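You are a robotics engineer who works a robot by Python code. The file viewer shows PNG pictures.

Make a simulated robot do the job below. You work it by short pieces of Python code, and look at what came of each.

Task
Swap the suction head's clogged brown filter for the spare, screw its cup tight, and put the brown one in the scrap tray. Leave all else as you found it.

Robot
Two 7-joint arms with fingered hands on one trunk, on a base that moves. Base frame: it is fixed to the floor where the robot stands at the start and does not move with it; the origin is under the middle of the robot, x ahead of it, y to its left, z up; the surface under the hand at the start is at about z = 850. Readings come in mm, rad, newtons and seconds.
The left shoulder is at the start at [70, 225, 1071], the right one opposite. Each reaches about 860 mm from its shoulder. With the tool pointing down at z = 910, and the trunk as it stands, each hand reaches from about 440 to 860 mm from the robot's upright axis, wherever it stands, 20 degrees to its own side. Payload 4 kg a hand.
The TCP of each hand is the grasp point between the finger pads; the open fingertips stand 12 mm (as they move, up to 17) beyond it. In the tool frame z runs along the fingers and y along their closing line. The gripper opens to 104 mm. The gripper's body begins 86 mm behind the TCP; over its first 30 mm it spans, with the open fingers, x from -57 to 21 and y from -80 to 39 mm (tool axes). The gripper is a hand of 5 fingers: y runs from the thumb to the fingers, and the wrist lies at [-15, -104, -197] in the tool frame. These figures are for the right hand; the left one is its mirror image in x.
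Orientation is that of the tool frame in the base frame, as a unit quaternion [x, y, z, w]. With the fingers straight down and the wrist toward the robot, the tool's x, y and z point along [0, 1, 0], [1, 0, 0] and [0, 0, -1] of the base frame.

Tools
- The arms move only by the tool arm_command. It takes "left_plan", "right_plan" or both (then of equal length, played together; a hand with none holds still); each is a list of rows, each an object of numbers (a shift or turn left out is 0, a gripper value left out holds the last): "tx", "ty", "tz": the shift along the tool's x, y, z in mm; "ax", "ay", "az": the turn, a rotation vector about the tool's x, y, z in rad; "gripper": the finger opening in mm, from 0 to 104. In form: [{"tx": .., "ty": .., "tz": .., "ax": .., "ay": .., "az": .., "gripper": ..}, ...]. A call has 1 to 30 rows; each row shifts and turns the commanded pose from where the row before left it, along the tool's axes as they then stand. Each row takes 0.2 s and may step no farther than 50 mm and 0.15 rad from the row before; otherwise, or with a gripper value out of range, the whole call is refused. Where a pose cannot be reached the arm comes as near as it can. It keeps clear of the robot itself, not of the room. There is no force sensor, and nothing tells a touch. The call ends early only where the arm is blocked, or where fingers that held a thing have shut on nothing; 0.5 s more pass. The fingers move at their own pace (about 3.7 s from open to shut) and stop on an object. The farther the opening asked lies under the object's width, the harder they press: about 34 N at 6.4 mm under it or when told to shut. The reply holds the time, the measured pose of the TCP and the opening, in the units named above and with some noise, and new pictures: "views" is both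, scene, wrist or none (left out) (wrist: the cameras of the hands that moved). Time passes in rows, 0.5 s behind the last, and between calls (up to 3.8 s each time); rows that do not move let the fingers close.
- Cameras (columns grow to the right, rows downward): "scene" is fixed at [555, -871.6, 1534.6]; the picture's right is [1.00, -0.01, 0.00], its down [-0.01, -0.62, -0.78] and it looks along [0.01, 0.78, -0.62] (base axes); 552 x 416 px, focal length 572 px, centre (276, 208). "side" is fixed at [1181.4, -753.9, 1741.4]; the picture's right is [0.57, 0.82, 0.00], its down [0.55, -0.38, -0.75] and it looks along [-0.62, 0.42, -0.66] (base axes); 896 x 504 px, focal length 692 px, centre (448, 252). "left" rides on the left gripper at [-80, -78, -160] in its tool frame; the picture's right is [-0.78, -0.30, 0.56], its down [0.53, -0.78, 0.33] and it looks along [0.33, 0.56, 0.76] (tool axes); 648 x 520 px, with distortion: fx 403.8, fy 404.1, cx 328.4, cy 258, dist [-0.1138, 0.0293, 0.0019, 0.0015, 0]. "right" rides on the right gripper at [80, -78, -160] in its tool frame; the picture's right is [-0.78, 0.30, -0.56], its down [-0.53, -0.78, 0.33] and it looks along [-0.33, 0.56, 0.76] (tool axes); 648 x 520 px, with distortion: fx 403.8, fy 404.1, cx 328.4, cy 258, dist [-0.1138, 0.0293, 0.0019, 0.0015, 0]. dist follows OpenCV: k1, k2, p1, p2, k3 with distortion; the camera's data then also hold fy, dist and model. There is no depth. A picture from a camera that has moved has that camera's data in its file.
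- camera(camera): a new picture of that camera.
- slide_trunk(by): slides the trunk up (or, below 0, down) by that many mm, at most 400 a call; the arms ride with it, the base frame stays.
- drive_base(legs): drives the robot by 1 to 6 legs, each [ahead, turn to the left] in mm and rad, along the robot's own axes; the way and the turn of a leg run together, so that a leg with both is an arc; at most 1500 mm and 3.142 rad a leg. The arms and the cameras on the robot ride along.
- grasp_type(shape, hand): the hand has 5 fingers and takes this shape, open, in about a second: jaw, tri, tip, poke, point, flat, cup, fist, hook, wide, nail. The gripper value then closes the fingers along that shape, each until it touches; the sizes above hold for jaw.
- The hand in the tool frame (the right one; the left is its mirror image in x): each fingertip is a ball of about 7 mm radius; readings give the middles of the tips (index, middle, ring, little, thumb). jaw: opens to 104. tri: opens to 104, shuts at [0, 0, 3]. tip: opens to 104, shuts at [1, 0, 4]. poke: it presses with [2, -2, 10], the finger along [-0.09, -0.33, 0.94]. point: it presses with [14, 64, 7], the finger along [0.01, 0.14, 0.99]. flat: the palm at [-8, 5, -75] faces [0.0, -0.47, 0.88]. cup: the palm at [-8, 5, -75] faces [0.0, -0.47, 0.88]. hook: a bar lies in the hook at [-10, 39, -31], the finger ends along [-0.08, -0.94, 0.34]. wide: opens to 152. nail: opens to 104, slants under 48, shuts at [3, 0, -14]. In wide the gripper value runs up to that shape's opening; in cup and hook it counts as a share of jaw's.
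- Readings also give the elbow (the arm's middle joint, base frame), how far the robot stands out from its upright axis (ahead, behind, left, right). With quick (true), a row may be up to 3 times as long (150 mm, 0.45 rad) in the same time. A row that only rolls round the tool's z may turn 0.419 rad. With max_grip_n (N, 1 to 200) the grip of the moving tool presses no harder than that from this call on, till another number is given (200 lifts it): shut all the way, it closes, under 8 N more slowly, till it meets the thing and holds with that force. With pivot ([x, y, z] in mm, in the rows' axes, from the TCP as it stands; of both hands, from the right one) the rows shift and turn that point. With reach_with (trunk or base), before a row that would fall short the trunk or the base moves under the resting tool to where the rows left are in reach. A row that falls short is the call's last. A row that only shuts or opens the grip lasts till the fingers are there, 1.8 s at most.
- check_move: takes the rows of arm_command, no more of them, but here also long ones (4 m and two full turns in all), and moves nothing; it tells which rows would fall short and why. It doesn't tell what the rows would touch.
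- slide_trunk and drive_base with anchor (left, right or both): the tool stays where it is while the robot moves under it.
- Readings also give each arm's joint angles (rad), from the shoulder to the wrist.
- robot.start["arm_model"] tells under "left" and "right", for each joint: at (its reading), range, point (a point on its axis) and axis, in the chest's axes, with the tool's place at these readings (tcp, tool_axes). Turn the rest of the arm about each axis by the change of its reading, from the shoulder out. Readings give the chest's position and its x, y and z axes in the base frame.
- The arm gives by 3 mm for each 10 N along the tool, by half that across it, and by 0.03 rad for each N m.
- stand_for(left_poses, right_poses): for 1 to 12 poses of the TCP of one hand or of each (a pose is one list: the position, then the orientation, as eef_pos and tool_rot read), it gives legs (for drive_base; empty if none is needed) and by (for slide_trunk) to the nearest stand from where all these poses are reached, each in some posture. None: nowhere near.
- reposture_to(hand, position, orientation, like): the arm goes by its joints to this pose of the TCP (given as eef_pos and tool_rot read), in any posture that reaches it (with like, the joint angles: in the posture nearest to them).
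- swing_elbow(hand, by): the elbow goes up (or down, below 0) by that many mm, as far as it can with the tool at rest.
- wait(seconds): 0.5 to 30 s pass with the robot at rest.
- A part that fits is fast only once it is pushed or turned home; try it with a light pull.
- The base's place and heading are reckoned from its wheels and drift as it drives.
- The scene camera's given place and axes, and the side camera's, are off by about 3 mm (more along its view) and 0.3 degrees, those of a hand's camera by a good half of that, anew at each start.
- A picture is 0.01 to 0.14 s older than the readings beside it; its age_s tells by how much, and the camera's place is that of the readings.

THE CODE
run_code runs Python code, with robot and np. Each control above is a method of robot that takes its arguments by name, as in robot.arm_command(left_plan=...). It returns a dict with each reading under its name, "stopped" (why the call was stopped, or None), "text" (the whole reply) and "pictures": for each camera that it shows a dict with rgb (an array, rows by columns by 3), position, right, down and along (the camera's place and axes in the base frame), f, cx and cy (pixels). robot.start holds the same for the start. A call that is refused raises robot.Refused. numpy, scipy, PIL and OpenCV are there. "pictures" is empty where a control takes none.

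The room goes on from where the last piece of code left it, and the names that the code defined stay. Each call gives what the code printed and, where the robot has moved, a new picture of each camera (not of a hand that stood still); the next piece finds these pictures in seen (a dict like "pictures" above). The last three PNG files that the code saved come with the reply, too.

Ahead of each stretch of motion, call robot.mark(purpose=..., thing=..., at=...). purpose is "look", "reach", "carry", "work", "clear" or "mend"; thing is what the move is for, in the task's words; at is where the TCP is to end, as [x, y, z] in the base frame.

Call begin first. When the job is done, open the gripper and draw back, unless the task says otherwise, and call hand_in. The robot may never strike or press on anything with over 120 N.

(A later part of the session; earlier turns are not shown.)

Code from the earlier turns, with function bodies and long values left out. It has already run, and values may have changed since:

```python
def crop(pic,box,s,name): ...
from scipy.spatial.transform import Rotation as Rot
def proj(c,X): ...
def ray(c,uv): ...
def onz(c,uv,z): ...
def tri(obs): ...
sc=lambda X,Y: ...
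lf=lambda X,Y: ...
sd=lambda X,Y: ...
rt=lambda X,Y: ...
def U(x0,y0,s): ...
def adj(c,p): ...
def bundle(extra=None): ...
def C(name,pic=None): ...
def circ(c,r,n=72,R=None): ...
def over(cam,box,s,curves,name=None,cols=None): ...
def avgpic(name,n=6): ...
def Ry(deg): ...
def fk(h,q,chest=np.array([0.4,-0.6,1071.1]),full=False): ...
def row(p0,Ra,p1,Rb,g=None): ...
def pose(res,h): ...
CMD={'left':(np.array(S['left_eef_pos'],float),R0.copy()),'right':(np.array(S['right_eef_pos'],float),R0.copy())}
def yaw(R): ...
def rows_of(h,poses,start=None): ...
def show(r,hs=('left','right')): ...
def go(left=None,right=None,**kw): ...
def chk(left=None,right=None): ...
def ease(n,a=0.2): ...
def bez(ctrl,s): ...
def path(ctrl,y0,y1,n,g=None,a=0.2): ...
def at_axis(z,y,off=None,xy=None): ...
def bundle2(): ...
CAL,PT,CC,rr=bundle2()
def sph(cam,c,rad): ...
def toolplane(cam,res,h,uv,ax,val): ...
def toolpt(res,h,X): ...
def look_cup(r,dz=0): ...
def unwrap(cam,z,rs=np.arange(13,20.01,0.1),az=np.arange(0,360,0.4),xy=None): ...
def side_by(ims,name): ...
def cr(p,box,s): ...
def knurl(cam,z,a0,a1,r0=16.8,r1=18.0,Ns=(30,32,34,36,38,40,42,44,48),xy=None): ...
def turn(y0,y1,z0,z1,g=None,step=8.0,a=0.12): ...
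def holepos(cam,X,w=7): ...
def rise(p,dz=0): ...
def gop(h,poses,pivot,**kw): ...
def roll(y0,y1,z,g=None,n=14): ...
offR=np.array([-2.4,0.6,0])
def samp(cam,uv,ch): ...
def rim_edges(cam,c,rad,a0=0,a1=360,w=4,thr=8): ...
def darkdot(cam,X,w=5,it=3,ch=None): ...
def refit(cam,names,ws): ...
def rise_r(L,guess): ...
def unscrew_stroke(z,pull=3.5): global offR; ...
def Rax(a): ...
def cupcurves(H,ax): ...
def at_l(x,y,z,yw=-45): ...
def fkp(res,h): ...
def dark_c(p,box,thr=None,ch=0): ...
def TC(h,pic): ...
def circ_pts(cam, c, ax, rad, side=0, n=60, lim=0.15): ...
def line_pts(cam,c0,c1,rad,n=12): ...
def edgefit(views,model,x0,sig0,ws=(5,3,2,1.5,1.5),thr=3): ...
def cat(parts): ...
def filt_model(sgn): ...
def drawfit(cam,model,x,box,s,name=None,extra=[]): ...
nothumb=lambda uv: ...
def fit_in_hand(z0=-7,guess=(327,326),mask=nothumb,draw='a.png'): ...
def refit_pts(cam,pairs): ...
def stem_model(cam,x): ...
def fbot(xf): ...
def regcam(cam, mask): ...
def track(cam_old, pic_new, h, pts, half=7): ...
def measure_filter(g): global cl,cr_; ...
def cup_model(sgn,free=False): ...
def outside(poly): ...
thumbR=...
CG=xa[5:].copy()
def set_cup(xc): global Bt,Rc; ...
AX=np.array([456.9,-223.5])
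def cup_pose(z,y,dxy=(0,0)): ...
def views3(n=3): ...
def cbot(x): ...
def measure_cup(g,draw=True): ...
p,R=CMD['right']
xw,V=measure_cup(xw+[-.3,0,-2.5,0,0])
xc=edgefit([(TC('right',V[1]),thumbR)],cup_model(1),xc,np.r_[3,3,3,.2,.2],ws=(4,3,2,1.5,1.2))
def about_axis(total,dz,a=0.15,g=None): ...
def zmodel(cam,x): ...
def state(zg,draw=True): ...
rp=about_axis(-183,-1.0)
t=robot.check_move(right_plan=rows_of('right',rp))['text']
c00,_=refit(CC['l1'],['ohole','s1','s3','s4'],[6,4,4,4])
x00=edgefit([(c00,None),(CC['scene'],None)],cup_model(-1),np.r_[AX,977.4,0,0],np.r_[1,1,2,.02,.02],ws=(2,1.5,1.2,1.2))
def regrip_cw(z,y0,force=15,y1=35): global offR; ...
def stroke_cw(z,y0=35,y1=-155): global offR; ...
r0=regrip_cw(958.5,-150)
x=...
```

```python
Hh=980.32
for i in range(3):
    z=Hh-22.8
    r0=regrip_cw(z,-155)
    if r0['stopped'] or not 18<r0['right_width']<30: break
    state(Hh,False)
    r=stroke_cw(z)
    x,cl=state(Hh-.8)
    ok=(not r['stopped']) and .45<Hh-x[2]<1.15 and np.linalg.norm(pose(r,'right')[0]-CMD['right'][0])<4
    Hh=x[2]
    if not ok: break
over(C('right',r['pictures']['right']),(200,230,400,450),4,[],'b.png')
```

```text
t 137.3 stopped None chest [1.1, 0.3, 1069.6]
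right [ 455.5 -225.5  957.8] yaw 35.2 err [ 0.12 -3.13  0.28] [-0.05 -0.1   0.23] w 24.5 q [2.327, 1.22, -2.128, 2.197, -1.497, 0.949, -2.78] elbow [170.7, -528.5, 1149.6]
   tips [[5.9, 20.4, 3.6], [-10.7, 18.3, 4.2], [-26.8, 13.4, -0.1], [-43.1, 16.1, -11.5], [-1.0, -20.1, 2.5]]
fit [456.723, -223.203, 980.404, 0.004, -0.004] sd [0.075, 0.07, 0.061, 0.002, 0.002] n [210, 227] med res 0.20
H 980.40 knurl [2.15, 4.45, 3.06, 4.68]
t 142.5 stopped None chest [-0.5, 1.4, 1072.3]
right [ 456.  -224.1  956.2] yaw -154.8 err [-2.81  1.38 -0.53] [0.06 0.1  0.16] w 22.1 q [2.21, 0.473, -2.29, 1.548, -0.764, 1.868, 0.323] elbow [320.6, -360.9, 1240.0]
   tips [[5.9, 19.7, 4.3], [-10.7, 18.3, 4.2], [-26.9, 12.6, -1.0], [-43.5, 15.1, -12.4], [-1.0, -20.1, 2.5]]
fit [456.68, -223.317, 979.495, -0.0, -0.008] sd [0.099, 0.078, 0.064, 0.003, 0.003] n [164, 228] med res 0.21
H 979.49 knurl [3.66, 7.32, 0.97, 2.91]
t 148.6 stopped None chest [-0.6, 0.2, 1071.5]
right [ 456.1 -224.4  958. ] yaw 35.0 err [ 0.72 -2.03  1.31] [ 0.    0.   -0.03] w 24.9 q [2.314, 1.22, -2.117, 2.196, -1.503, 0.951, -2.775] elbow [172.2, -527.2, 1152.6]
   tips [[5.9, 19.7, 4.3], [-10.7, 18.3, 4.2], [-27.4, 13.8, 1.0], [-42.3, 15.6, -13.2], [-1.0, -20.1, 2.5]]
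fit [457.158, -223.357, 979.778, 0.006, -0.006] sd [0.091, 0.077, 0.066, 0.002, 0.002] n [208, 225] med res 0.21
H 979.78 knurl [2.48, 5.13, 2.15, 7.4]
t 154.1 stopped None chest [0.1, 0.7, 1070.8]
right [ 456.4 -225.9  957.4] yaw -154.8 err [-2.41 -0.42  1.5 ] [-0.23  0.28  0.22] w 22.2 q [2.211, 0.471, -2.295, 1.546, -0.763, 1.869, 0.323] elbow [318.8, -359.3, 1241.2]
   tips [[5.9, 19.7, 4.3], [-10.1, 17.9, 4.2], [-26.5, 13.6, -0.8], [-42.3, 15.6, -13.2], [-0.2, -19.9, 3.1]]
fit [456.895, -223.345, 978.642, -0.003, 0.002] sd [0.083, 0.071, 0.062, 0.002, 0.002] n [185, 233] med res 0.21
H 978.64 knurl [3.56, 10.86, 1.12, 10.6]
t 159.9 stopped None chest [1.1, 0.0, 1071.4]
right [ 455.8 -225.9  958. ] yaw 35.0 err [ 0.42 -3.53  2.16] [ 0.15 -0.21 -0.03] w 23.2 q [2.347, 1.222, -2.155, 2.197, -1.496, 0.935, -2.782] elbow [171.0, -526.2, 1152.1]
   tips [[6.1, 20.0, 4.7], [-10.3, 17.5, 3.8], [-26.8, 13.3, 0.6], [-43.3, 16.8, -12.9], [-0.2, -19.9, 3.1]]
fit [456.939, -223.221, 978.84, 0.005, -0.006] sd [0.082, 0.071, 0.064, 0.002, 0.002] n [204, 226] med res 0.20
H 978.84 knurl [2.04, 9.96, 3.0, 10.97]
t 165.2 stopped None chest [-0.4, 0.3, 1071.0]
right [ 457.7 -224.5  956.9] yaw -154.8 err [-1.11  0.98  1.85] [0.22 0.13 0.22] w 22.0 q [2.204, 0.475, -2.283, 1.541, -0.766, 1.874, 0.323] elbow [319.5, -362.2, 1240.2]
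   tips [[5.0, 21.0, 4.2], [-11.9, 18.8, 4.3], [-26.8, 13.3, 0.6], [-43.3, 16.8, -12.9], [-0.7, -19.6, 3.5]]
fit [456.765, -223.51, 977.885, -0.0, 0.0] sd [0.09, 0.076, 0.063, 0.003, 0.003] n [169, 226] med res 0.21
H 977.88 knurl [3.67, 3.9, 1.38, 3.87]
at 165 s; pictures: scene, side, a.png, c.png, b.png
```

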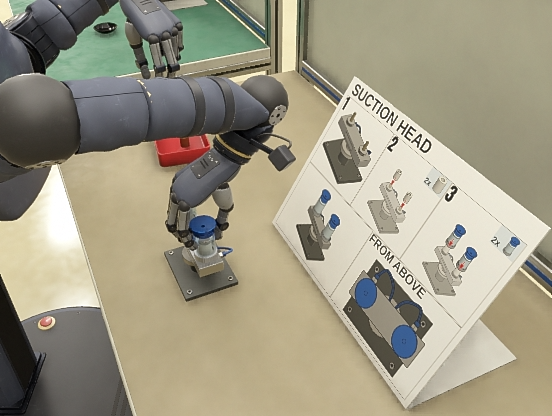

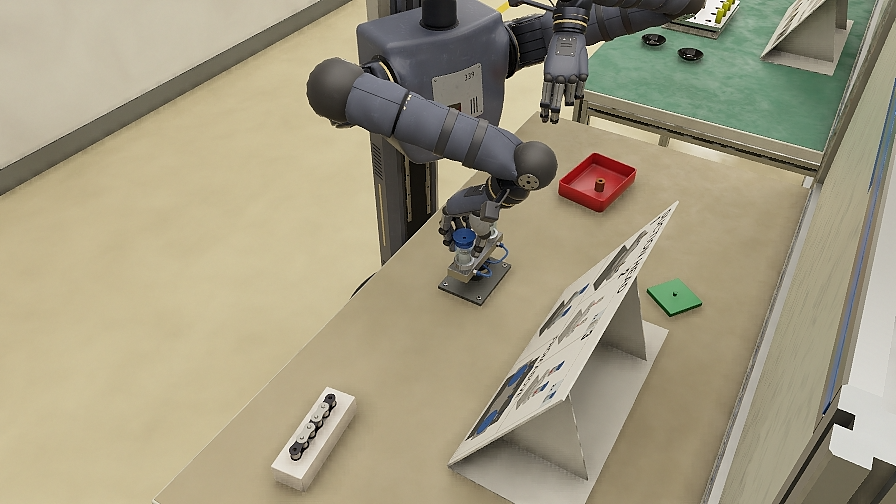

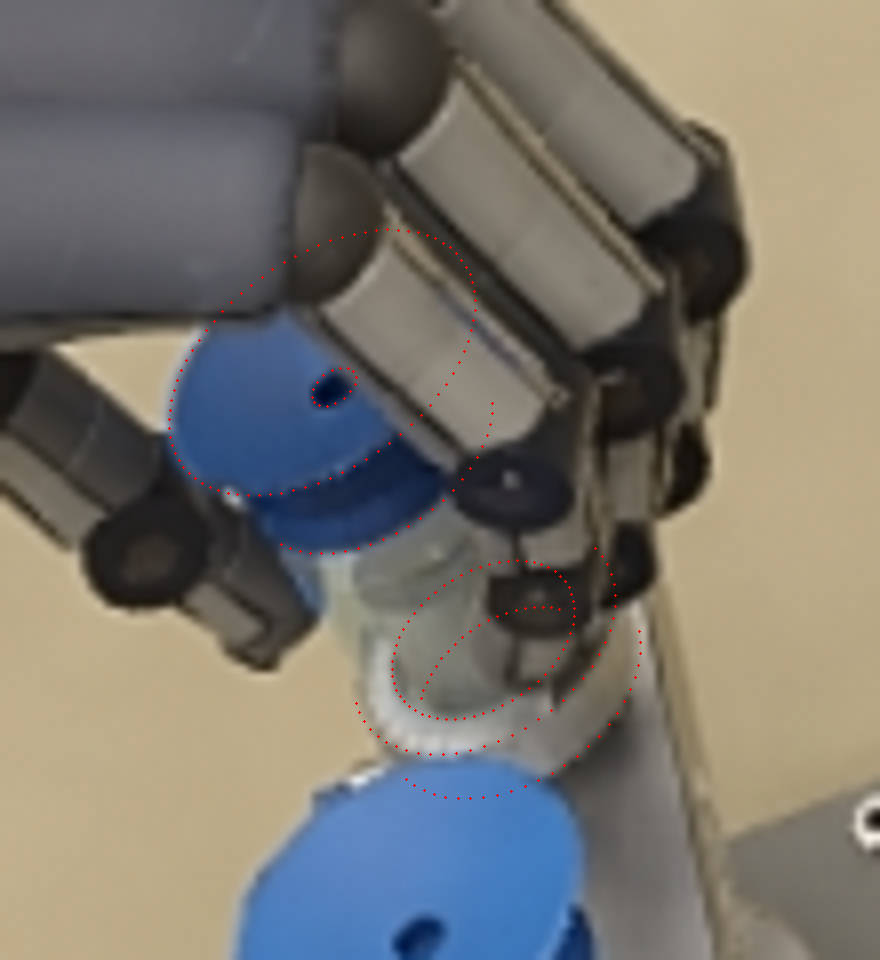

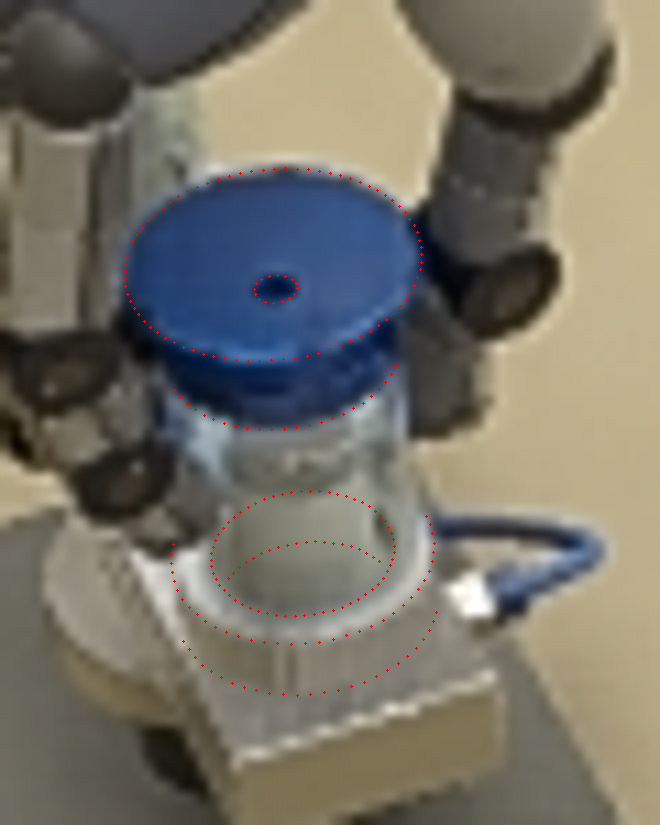

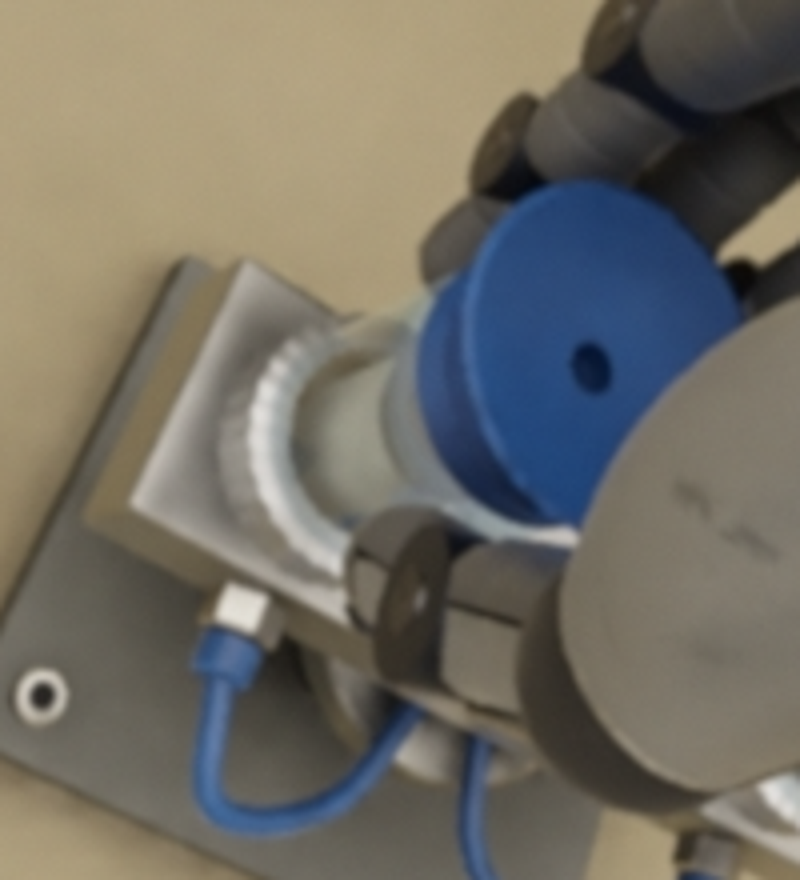

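```python
CMD['right']=(CMD['right'][0]+[-0.8,-1.1,1.7],CMD['right'][1])
z=955.0; offR=np.array([-2.3,0.2,0])
robot.mark(purpose='reach',thing='cup',at=at_axis(z,39).tolist())
rp=[CMD['right']+(45,),(at_axis(z,-152),Ry(-152))]+roll(-152,39,z)+[(at_axis(z,39),Ry(39),0)]
r0=gop('right',rp,offR,max_grip_n=30,views='wrist')
state(977.9,False)
if not r0['stopped'] and 17<r0['right_width']<30:
    offR=np.array([-2.6,0.3,0])
    robot.mark(purpose='work',thing='cup',at=at_axis(z-.7,-150).tolist())
    r=go(right=turn(39,-101,z,z-.6),views='both')
    x,cl=state(977.4)
    over(C('right',r['pictures']['right']),(200,230,400,450),4,[],'b.png')
```

```text
t 171.3 stopped None chest [-0.8, -1.0, 1072.3]
right [ 454.7 -223.7  955.3] yaw 38.7 err [-0.6  -1.86  0.3 ] [-0.31  0.15 -0.29] w 19.5 q [2.309, 1.218, -2.126, 2.178, -1.452, 0.932, -2.873] elbow [173.1, -529.7, 1151.0]
   tips [[8.0, 19.2, 3.3], [-10.7, 19.4, 4.1], [-27.2, 13.3, -0.1], [-43.0, 15.0, -12.0], [1.0, -19.6, 2.3]]
fit [456.81, -223.343, 978.014, 0.003, -0.002] sd [0.076, 0.07, 0.06, 0.002, 0.002] n [202, 218] med res 0.20
H 978.01 knurl [2.2, 4.55, 2.61, 4.77]
t 175.3 stopped None chest [0.3, 1.4, 1070.2]
right [ 457.7 -223.8  955.3] yaw -100.6 err [-1.81 -0.1   0.9 ] [-0.1   0.13  0.45] w 18.6 q [2.264, 0.496, -2.194, 1.857, -1.223, 1.827, -0.311] elbow [308.6, -365.1, 1252.1]
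   tips [[7.0, 17.1, 4.1], [-10.7, 19.4, 4.1], [-27.2, 13.3, -0.1], [-43.0, 15.0, -12.0], [-3.3, -18.7, 3.7]]
fit [456.977, -223.285, 977.44, -0.007, -0.002] sd [0.087, 0.094, 0.073, 0.002, 0.003] n [214, 187] med res 0.22
H 977.44 knurl [3.44, 4.64, 1.75, 5.03]
at 175 s; pictures: scene, right, side, a.png, c.png, b.png
```

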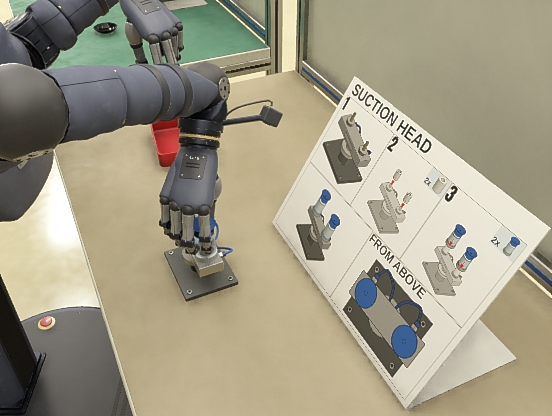

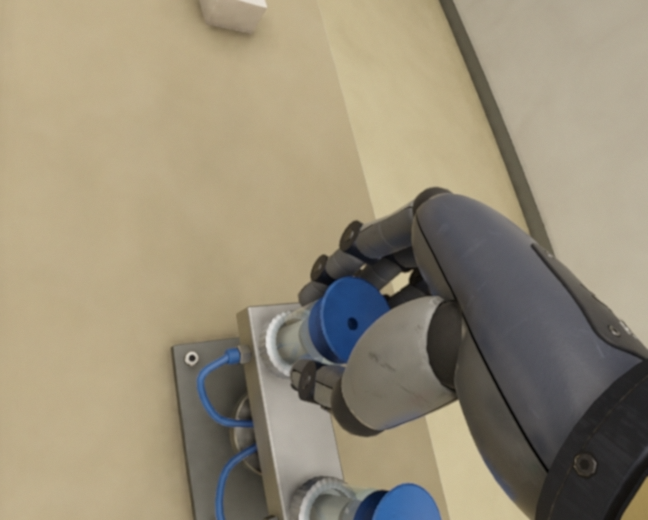

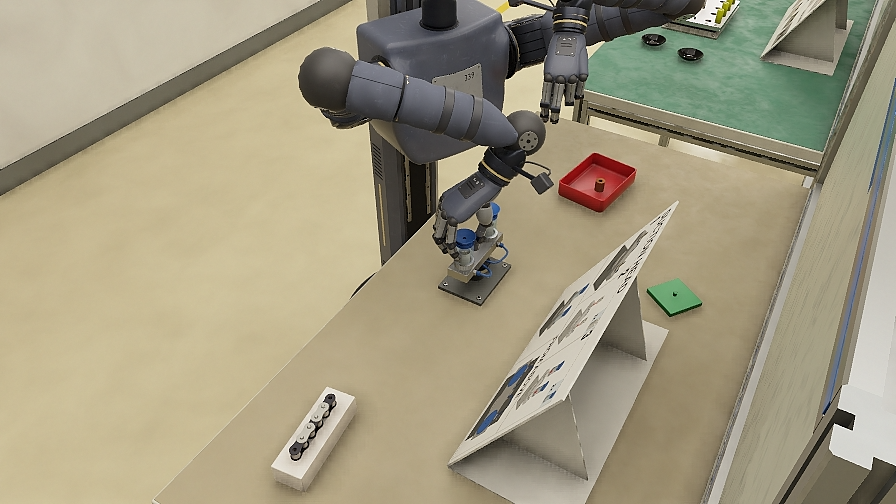

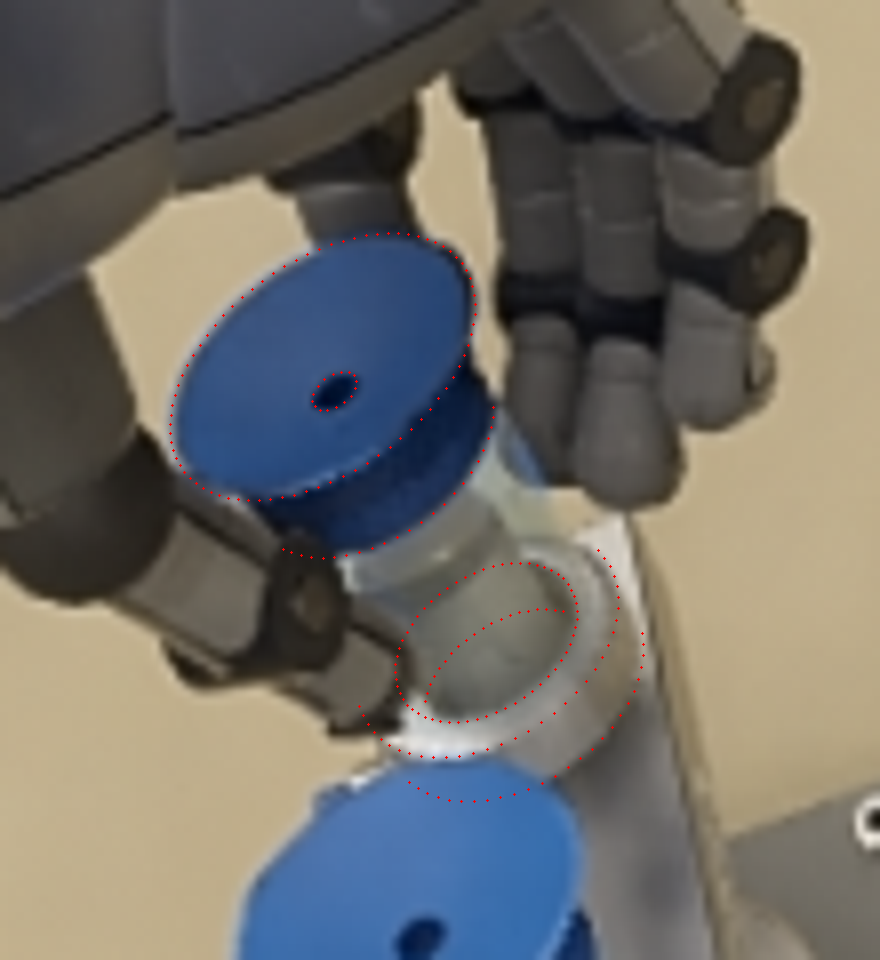

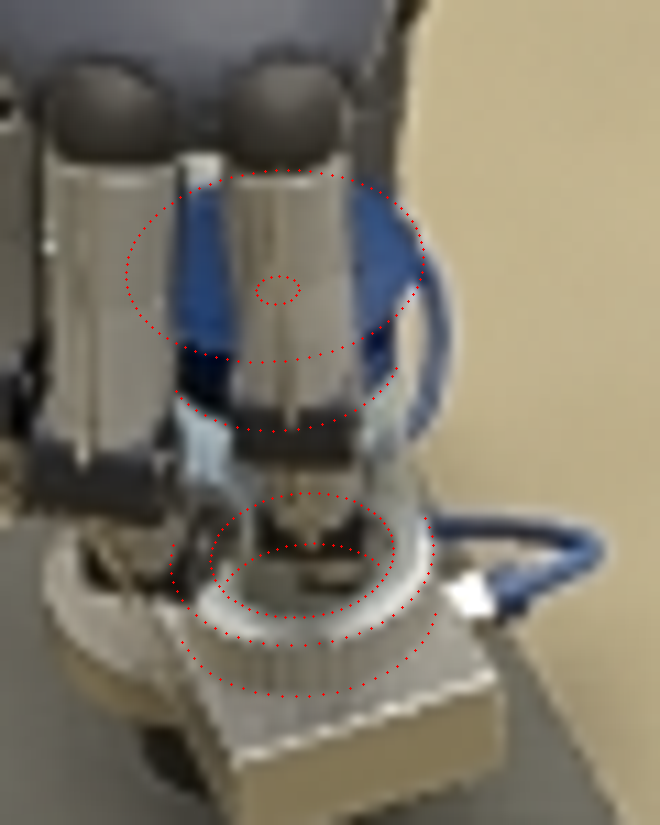

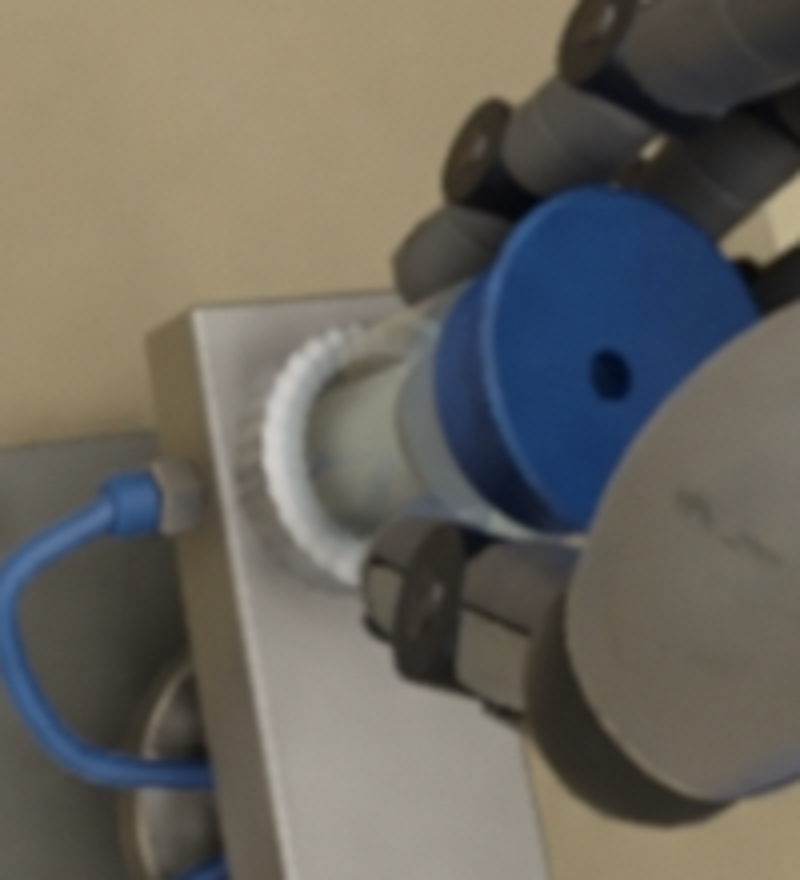

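```python
def phase():
    cl,_=refit(C('left',avgpic('left',4)),['ohole','s1','s3','s4'],[6,4,4,4])
    ks=[knurl(cl,977.35-CG[2],a0,a1,Ns=(32,),xy=AX)[32] for a0,a1 in((40,120),(110,220))]
    c=sum(k[0]*np.exp(1j*np.radians(k[1]*32)) for k in ks)
    return np.degrees(np.angle(c))/32%11.25,[(float(a_),float(b_)) for a_,b_ in ks]
ph,ks=phase(); print(ph,ks)
yy=-101; zz=z-.6
def step(dy=8):
    global yy,ph,r
    r=go(right=[(at_axis(zz,yy-dy/2),Ry(yy-dy/2)),(at_axis(zz,yy-dy),Ry(yy-dy))],views='wrist'); yy-=dy
    p2,ks=phase(); dlt=(ph-p2+1.5)%11.25-1.5; ph=p2
    print('hand',yy,'cup turned %.1f'%dlt,'phase %.2f'%ph,ks)
    return dlt
for i in range(3):
    if step()<1.5 or r['stopped']: break
over(C('right',r['pictures']['right']),(200,230,400,450),4,[],'b.png')
```

```text
5.078014324248524 [(3.96, 5.05), (1.79, 5.14)]
t 176.0 stopped None chest [-0.7, 0.5, 1069.2]
right [ 458.2 -224.3  955.3] yaw -108.3 err [-1.26 -0.24  0.9 ] [0.13 0.09 0.7 ] w 19.1 q [2.248, 0.482, -2.199, 1.801, -1.157, 1.85, -0.22] elbow [312.5, -364.5, 1248.7]
   tips [[4.8, 18.9, 3.7], [-12.0, 19.3, 4.3], [-27.2, 13.3, -0.1], [-43.0, 15.0, -12.0], [-1.3, -19.2, 2.6]]
hand -109 cup turned -0.3 phase 5.41 [(3.85, 5.41), (0.92, 5.39)]
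at 176 s; pictures: scene, right, side, b.png
```

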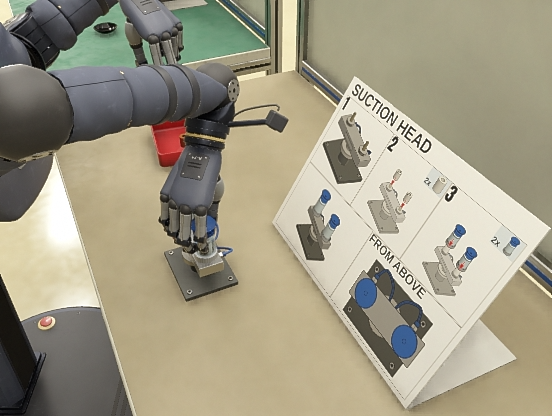

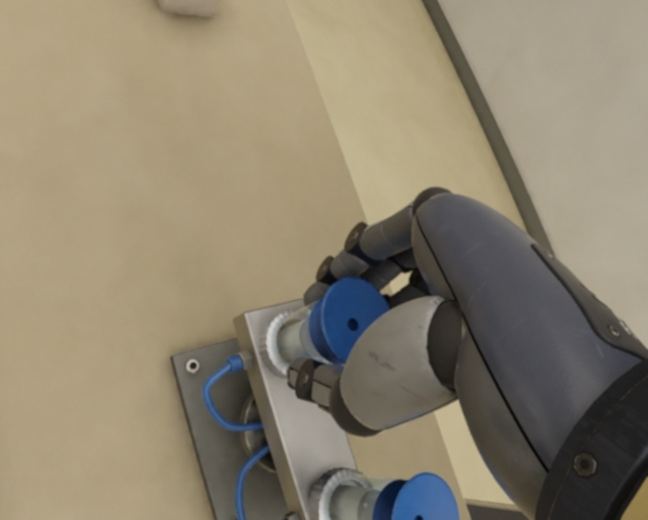

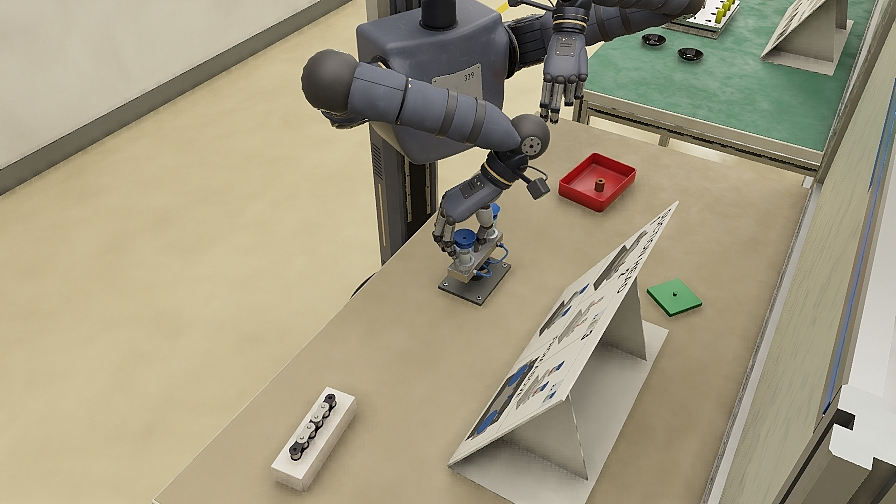

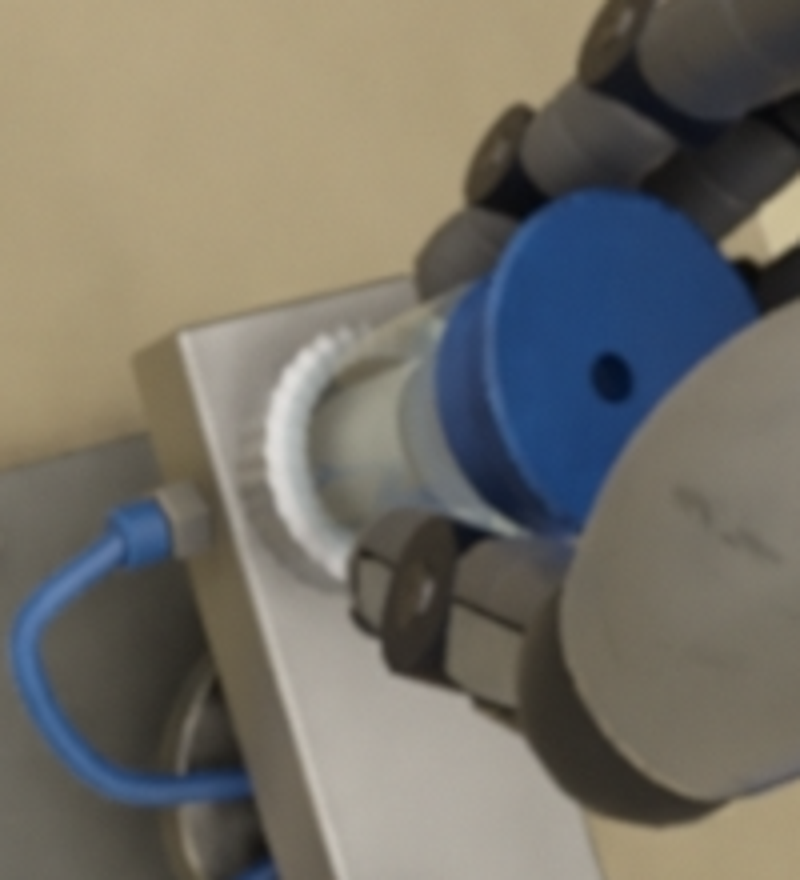

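```python
still=0
for i in range(5):
    still=still+1 if step(5)<1.0 else 0
    if still>=2 or r['stopped']: break
over(C('right',r['pictures']['right']),(200,230,400,450),4,[],'b.png')
```

```text
t 176.9 stopped None chest [1.2, 1.3, 1070.0]
right [ 460.  -226.   953.7] yaw -113.5 err [ 0.6  -1.72 -0.7 ] [ 0.34 -0.07  0.46] w 19.0 q [2.241, 0.48, -2.206, 1.766, -1.117, 1.861, -0.161] elbow [312.1, -362.8, 1246.2]
   tips [[6.4, 17.0, 4.0], [-12.0, 19.3, 4.3], [-27.2, 13.3, -0.1], [-43.0, 15.0, -12.0], [9.0, -15.5, 1.7]]
hand -114 cup turned 3.9 phase 1.53 [(3.01, 1.57), (1.14, 1.42)]
t 177.8 stopped None chest [1.2, 1.1, 1070.1]
right [ 459.7 -226.3  956. ] yaw -119.0 err [ 0.38 -1.8   1.6 ] [ 0.11 -0.03  0.04] w 19.8 q [2.231, 0.475, -2.213, 1.728, -1.075, 1.874, -0.101] elbow [315.7, -360.7, 1244.2]
   tips [[6.4, 17.0, 4.0], [-10.4, 20.0, 3.8], [-27.2, 13.3, -0.1], [-43.0, 15.0, -12.0], [5.1, -16.9, 3.1]]
hand -119 cup turned 0.1 phase 1.44 [(3.16, 1.39), (1.58, 1.54)]
t 178.5 stopped None chest [0.6, 0.2, 1070.3]
right [ 461.8 -226.4  955.4] yaw -124.0 err [ 2.58 -1.69  1.  ] [ 0.19 -0.18  0.03] w 19.5 q [2.234, 0.464, -2.234, 1.696, -1.026, 1.869, -0.047] elbow [313.7, -359.1, 1248.6]
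   tips [[6.2, 15.5, 4.3], [-10.8, 20.6, 4.2], [-27.2, 13.3, -0.1], [-43.0, 15.0, -12.0], [3.2, -16.7, 2.4]]
hand -124 cup turned -0.8 phase 2.23 [(3.17, 2.58), (1.88, 1.63)]
at 179 s; pictures: scene, right, side, b.png
```

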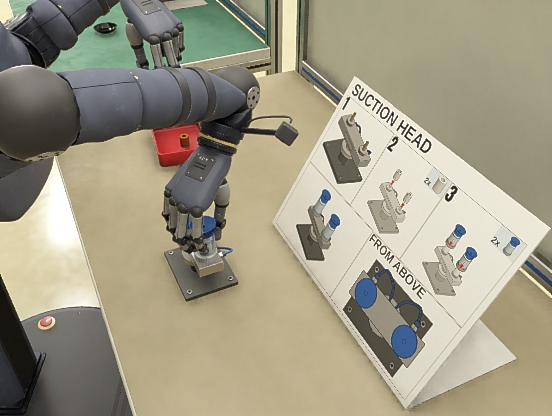

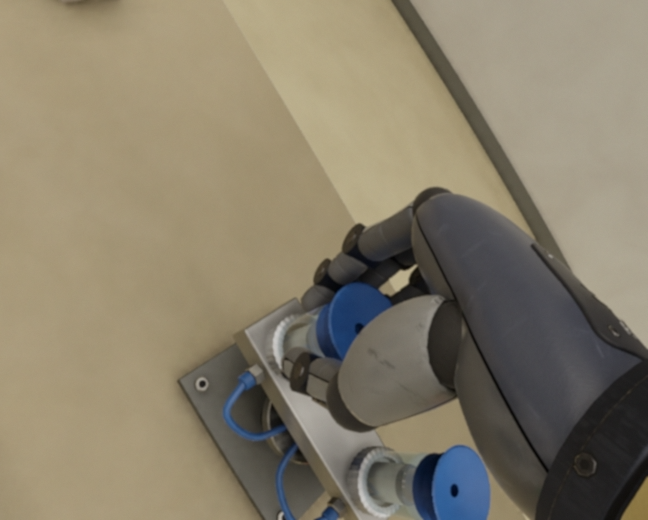

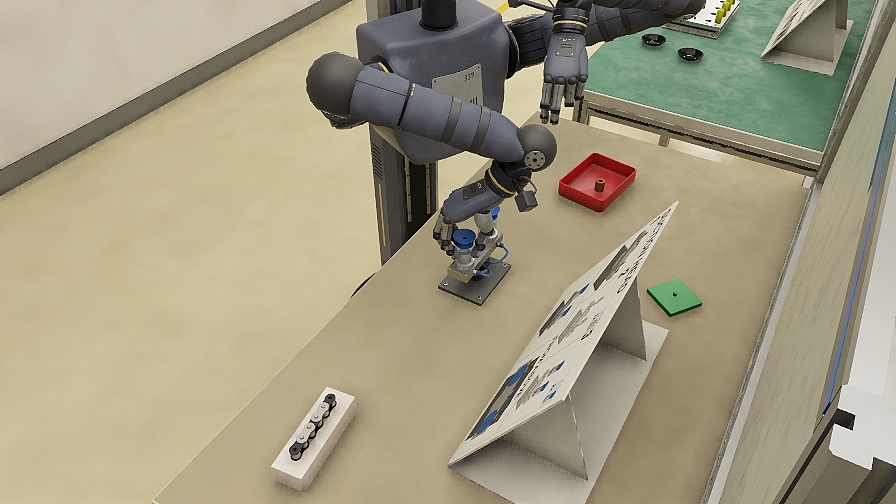

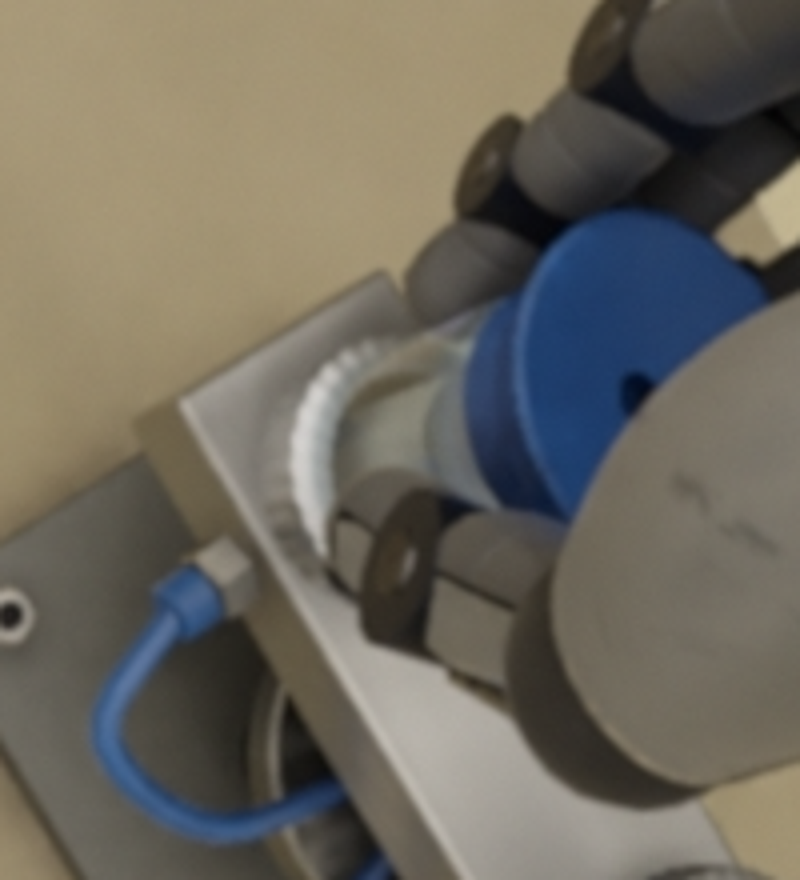

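```python
offR=np.array([-3.5,0.3,0])
for i in range(4):
    step(5)
    if r['stopped'] or r['right_width']<12: break
over(C('right',r['pictures']['right']),(200,230,400,450),4,[],'b.png')
```

```text
t 179.2 stopped None chest [0.5, 0.4, 1070.4]
right [ 463.9 -227.9  955.3] yaw -128.9 err [ 4.09 -2.43  0.9 ] [0.08 0.22 0.1 ] w 19.2 q [2.224, 0.461, -2.243, 1.658, -0.986, 1.88, 0.005] elbow [318.7, -358.9, 1242.9]
   tips [[6.2, 15.5, 4.3], [-10.4, 21.2, 4.0], [-27.2, 13.3, -0.1], [-43.0, 15.0, -12.0], [1.1, -17.5, 2.1]]
hand -129 cup turned 0.2 phase 2.05 [(3.53, 2.5), (1.61, 1.01)]
t 179.9 stopped None chest [0.6, 0.4, 1070.3]
right [ 462.  -227.8  954.5] yaw -133.8 err [ 2.37 -2.08  0.1 ] [ 0.06 -0.15  0.21] w 19.2 q [2.22, 0.464, -2.25, 1.635, -0.949, 1.881, 0.065] elbow [318.1, -359.4, 1243.8]
   tips [[6.5, 14.5, 3.6], [-12.1, 21.8, 3.6], [-27.2, 13.3, -0.1], [-43.0, 15.0, -12.0], [-0.9, -17.0, 3.2]]
hand -134 cup turned -0.2 phase 2.21 [(3.14, 2.63), (1.61, 1.36)]
t 180.8 stopped None chest [0.7, -0.1, 1070.3]
right [ 463.6 -229.3  954.9] yaw -139.0 err [ 4.18 -3.36  0.5 ] [ 0.01 -0.26 -0.03] w 19.6 q [2.213, 0.464, -2.257, 1.606, -0.909, 1.885, 0.126] elbow [321.8, -359.5, 1238.5]
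   tips [[7.2, 14.3, 4.0], [-12.1, 21.8, 3.6], [-27.2, 13.3, -0.1], [-43.0, 15.0, -12.0], [-2.8, -16.6, 1.9]]
hand -139 cup turned 0.1 phase 2.06 [(3.33, 2.55), (1.68, 1.05)]
t 181.4 stopped None chest [0.5, -0.1, 1070.3]
right [ 462.9 -230.5  954.3] yaw -143.7 err [ 3.7  -4.34 -0.1 ] [-0.2   0.1   0.25] w 18.9 q [2.203, 0.466, -2.264, 1.574, -0.871, 1.892, 0.178] elbow [320.8, -356.0, 1238.1]
   tips [[7.2, 14.3, 4.0], [-12.1, 21.8, 3.6], [-27.4, 12.6, -0.7], [-43.0, 15.0, -12.0], [-3.2, -17.5, 2.0]]
hand -144 cup turned -0.1 phase 2.14 [(2.75, 2.66), (1.2, 0.86)]
at 181 s; pictures: scene, right, side, b.png
```

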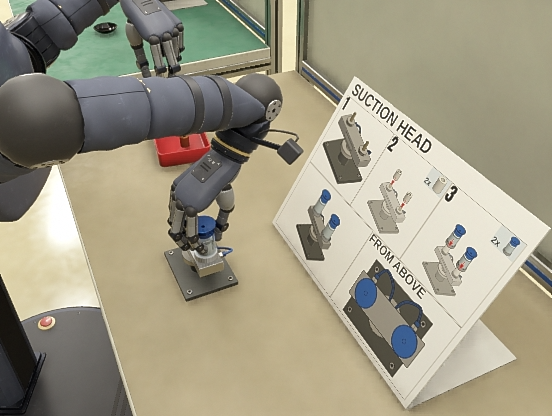

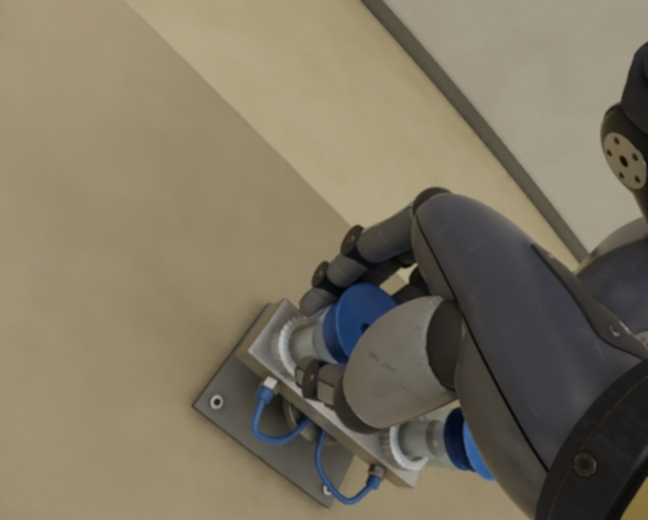

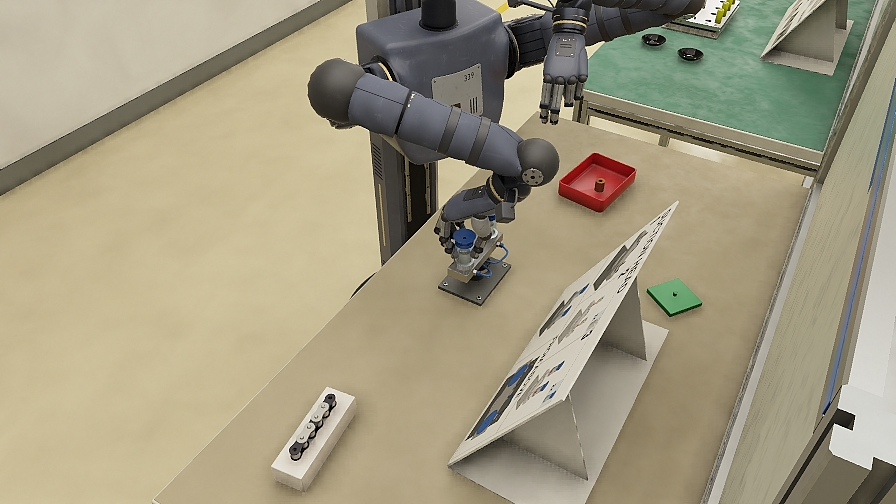

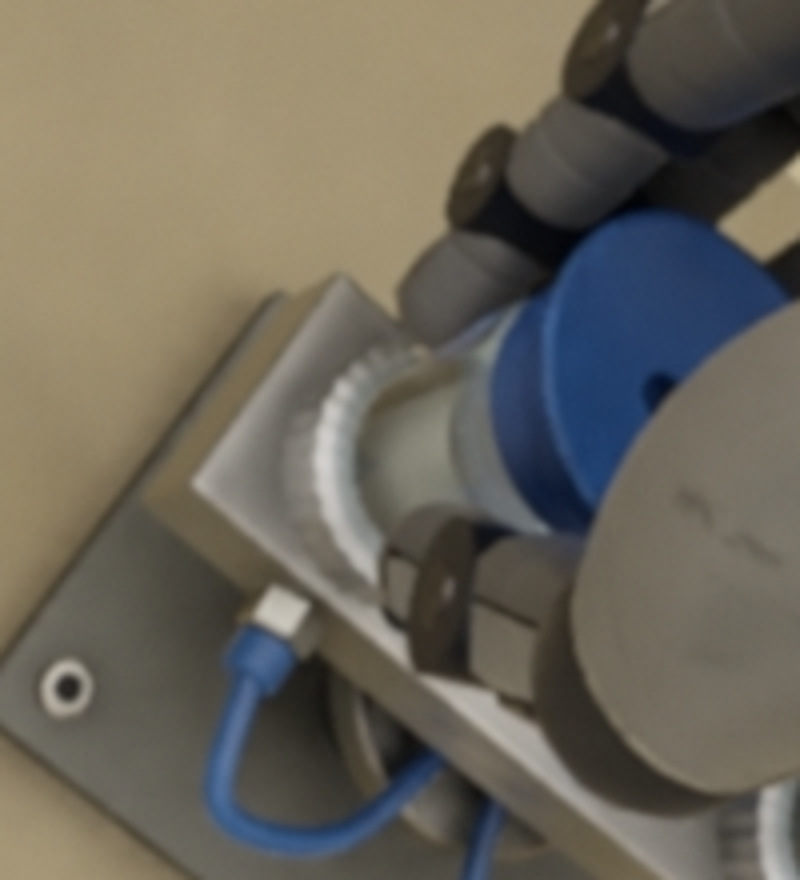

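```python
for ox in (-2.7,-1.9,-1.2):
    offR=np.array([ox,0.8,0])
    step(5)
    print(toolpt(r,'right',np.r_[AX,955]))
    if r['stopped'] or r['right_width']<12 or np.linalg.norm(pose(r,'right')[0]-CMD['right'][0])>8.5: break
over(C('right',r['pictures']['right']),(200,230,400,450),4,[],'b.png')
x,cl=state(977.3)
```

```text
t 182.2 stopped None chest [1.2, -2.4, 1070.9]
right [ 461.7 -233.3  954.2] yaw -148.4 err [ 2.72 -7.9  -0.2 ] [-0.04  0.16  0.59] w 19.2 q [2.201, 0.478, -2.272, 1.562, -0.838, 1.887, 0.237] elbow [322.1, -366.2, 1237.9]
   tips [[5.7, 11.1, 1.8], [-10.6, 19.5, 2.9], [-27.4, 12.8, -1.6], [-43.0, 15.0, -12.0], [7.4, -7.0, 0.3]]
hand -149 cup turned 0.3 phase 1.80 [(3.82, 1.95), (1.54, 1.44)]
[-10.86  -1.04  -0.79]
t 183.0 stopped None chest [1.2, -3.7, 1071.7]
right [ 460.4 -236.1  953.3] yaw -153.6 err [  1.95 -11.24  -1.1 ] [-0.68  1.51  0.4 ] w 14.9 q [2.189, 0.475, -2.283, 1.529, -0.791, 1.902, 0.3] elbow [322.6, -364.6, 1236.0]
   tips [[5.1, 7.9, 2.3], [-11.3, 18.3, 4.0], [-28.0, 11.9, -0.9], [-42.9, 11.1, -11.5], [7.6, 1.6, -4.6]]
hand -154 cup turned 2.1 phase 10.99 [(3.82, 10.58), (0.88, 2.15)]
[-12.84  -2.42  -1.76]
fit [457.16, -223.63, 977.607, -0.004, -0.001] sd [0.089, 0.072, 0.066, 0.003, 0.002] n [186, 196] med res 0.22
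H 977.61 knurl [4.07, 10.65, 1.18, 1.79]
at 183 s; pictures: scene, right, side, b.png, a.png, c.png
```

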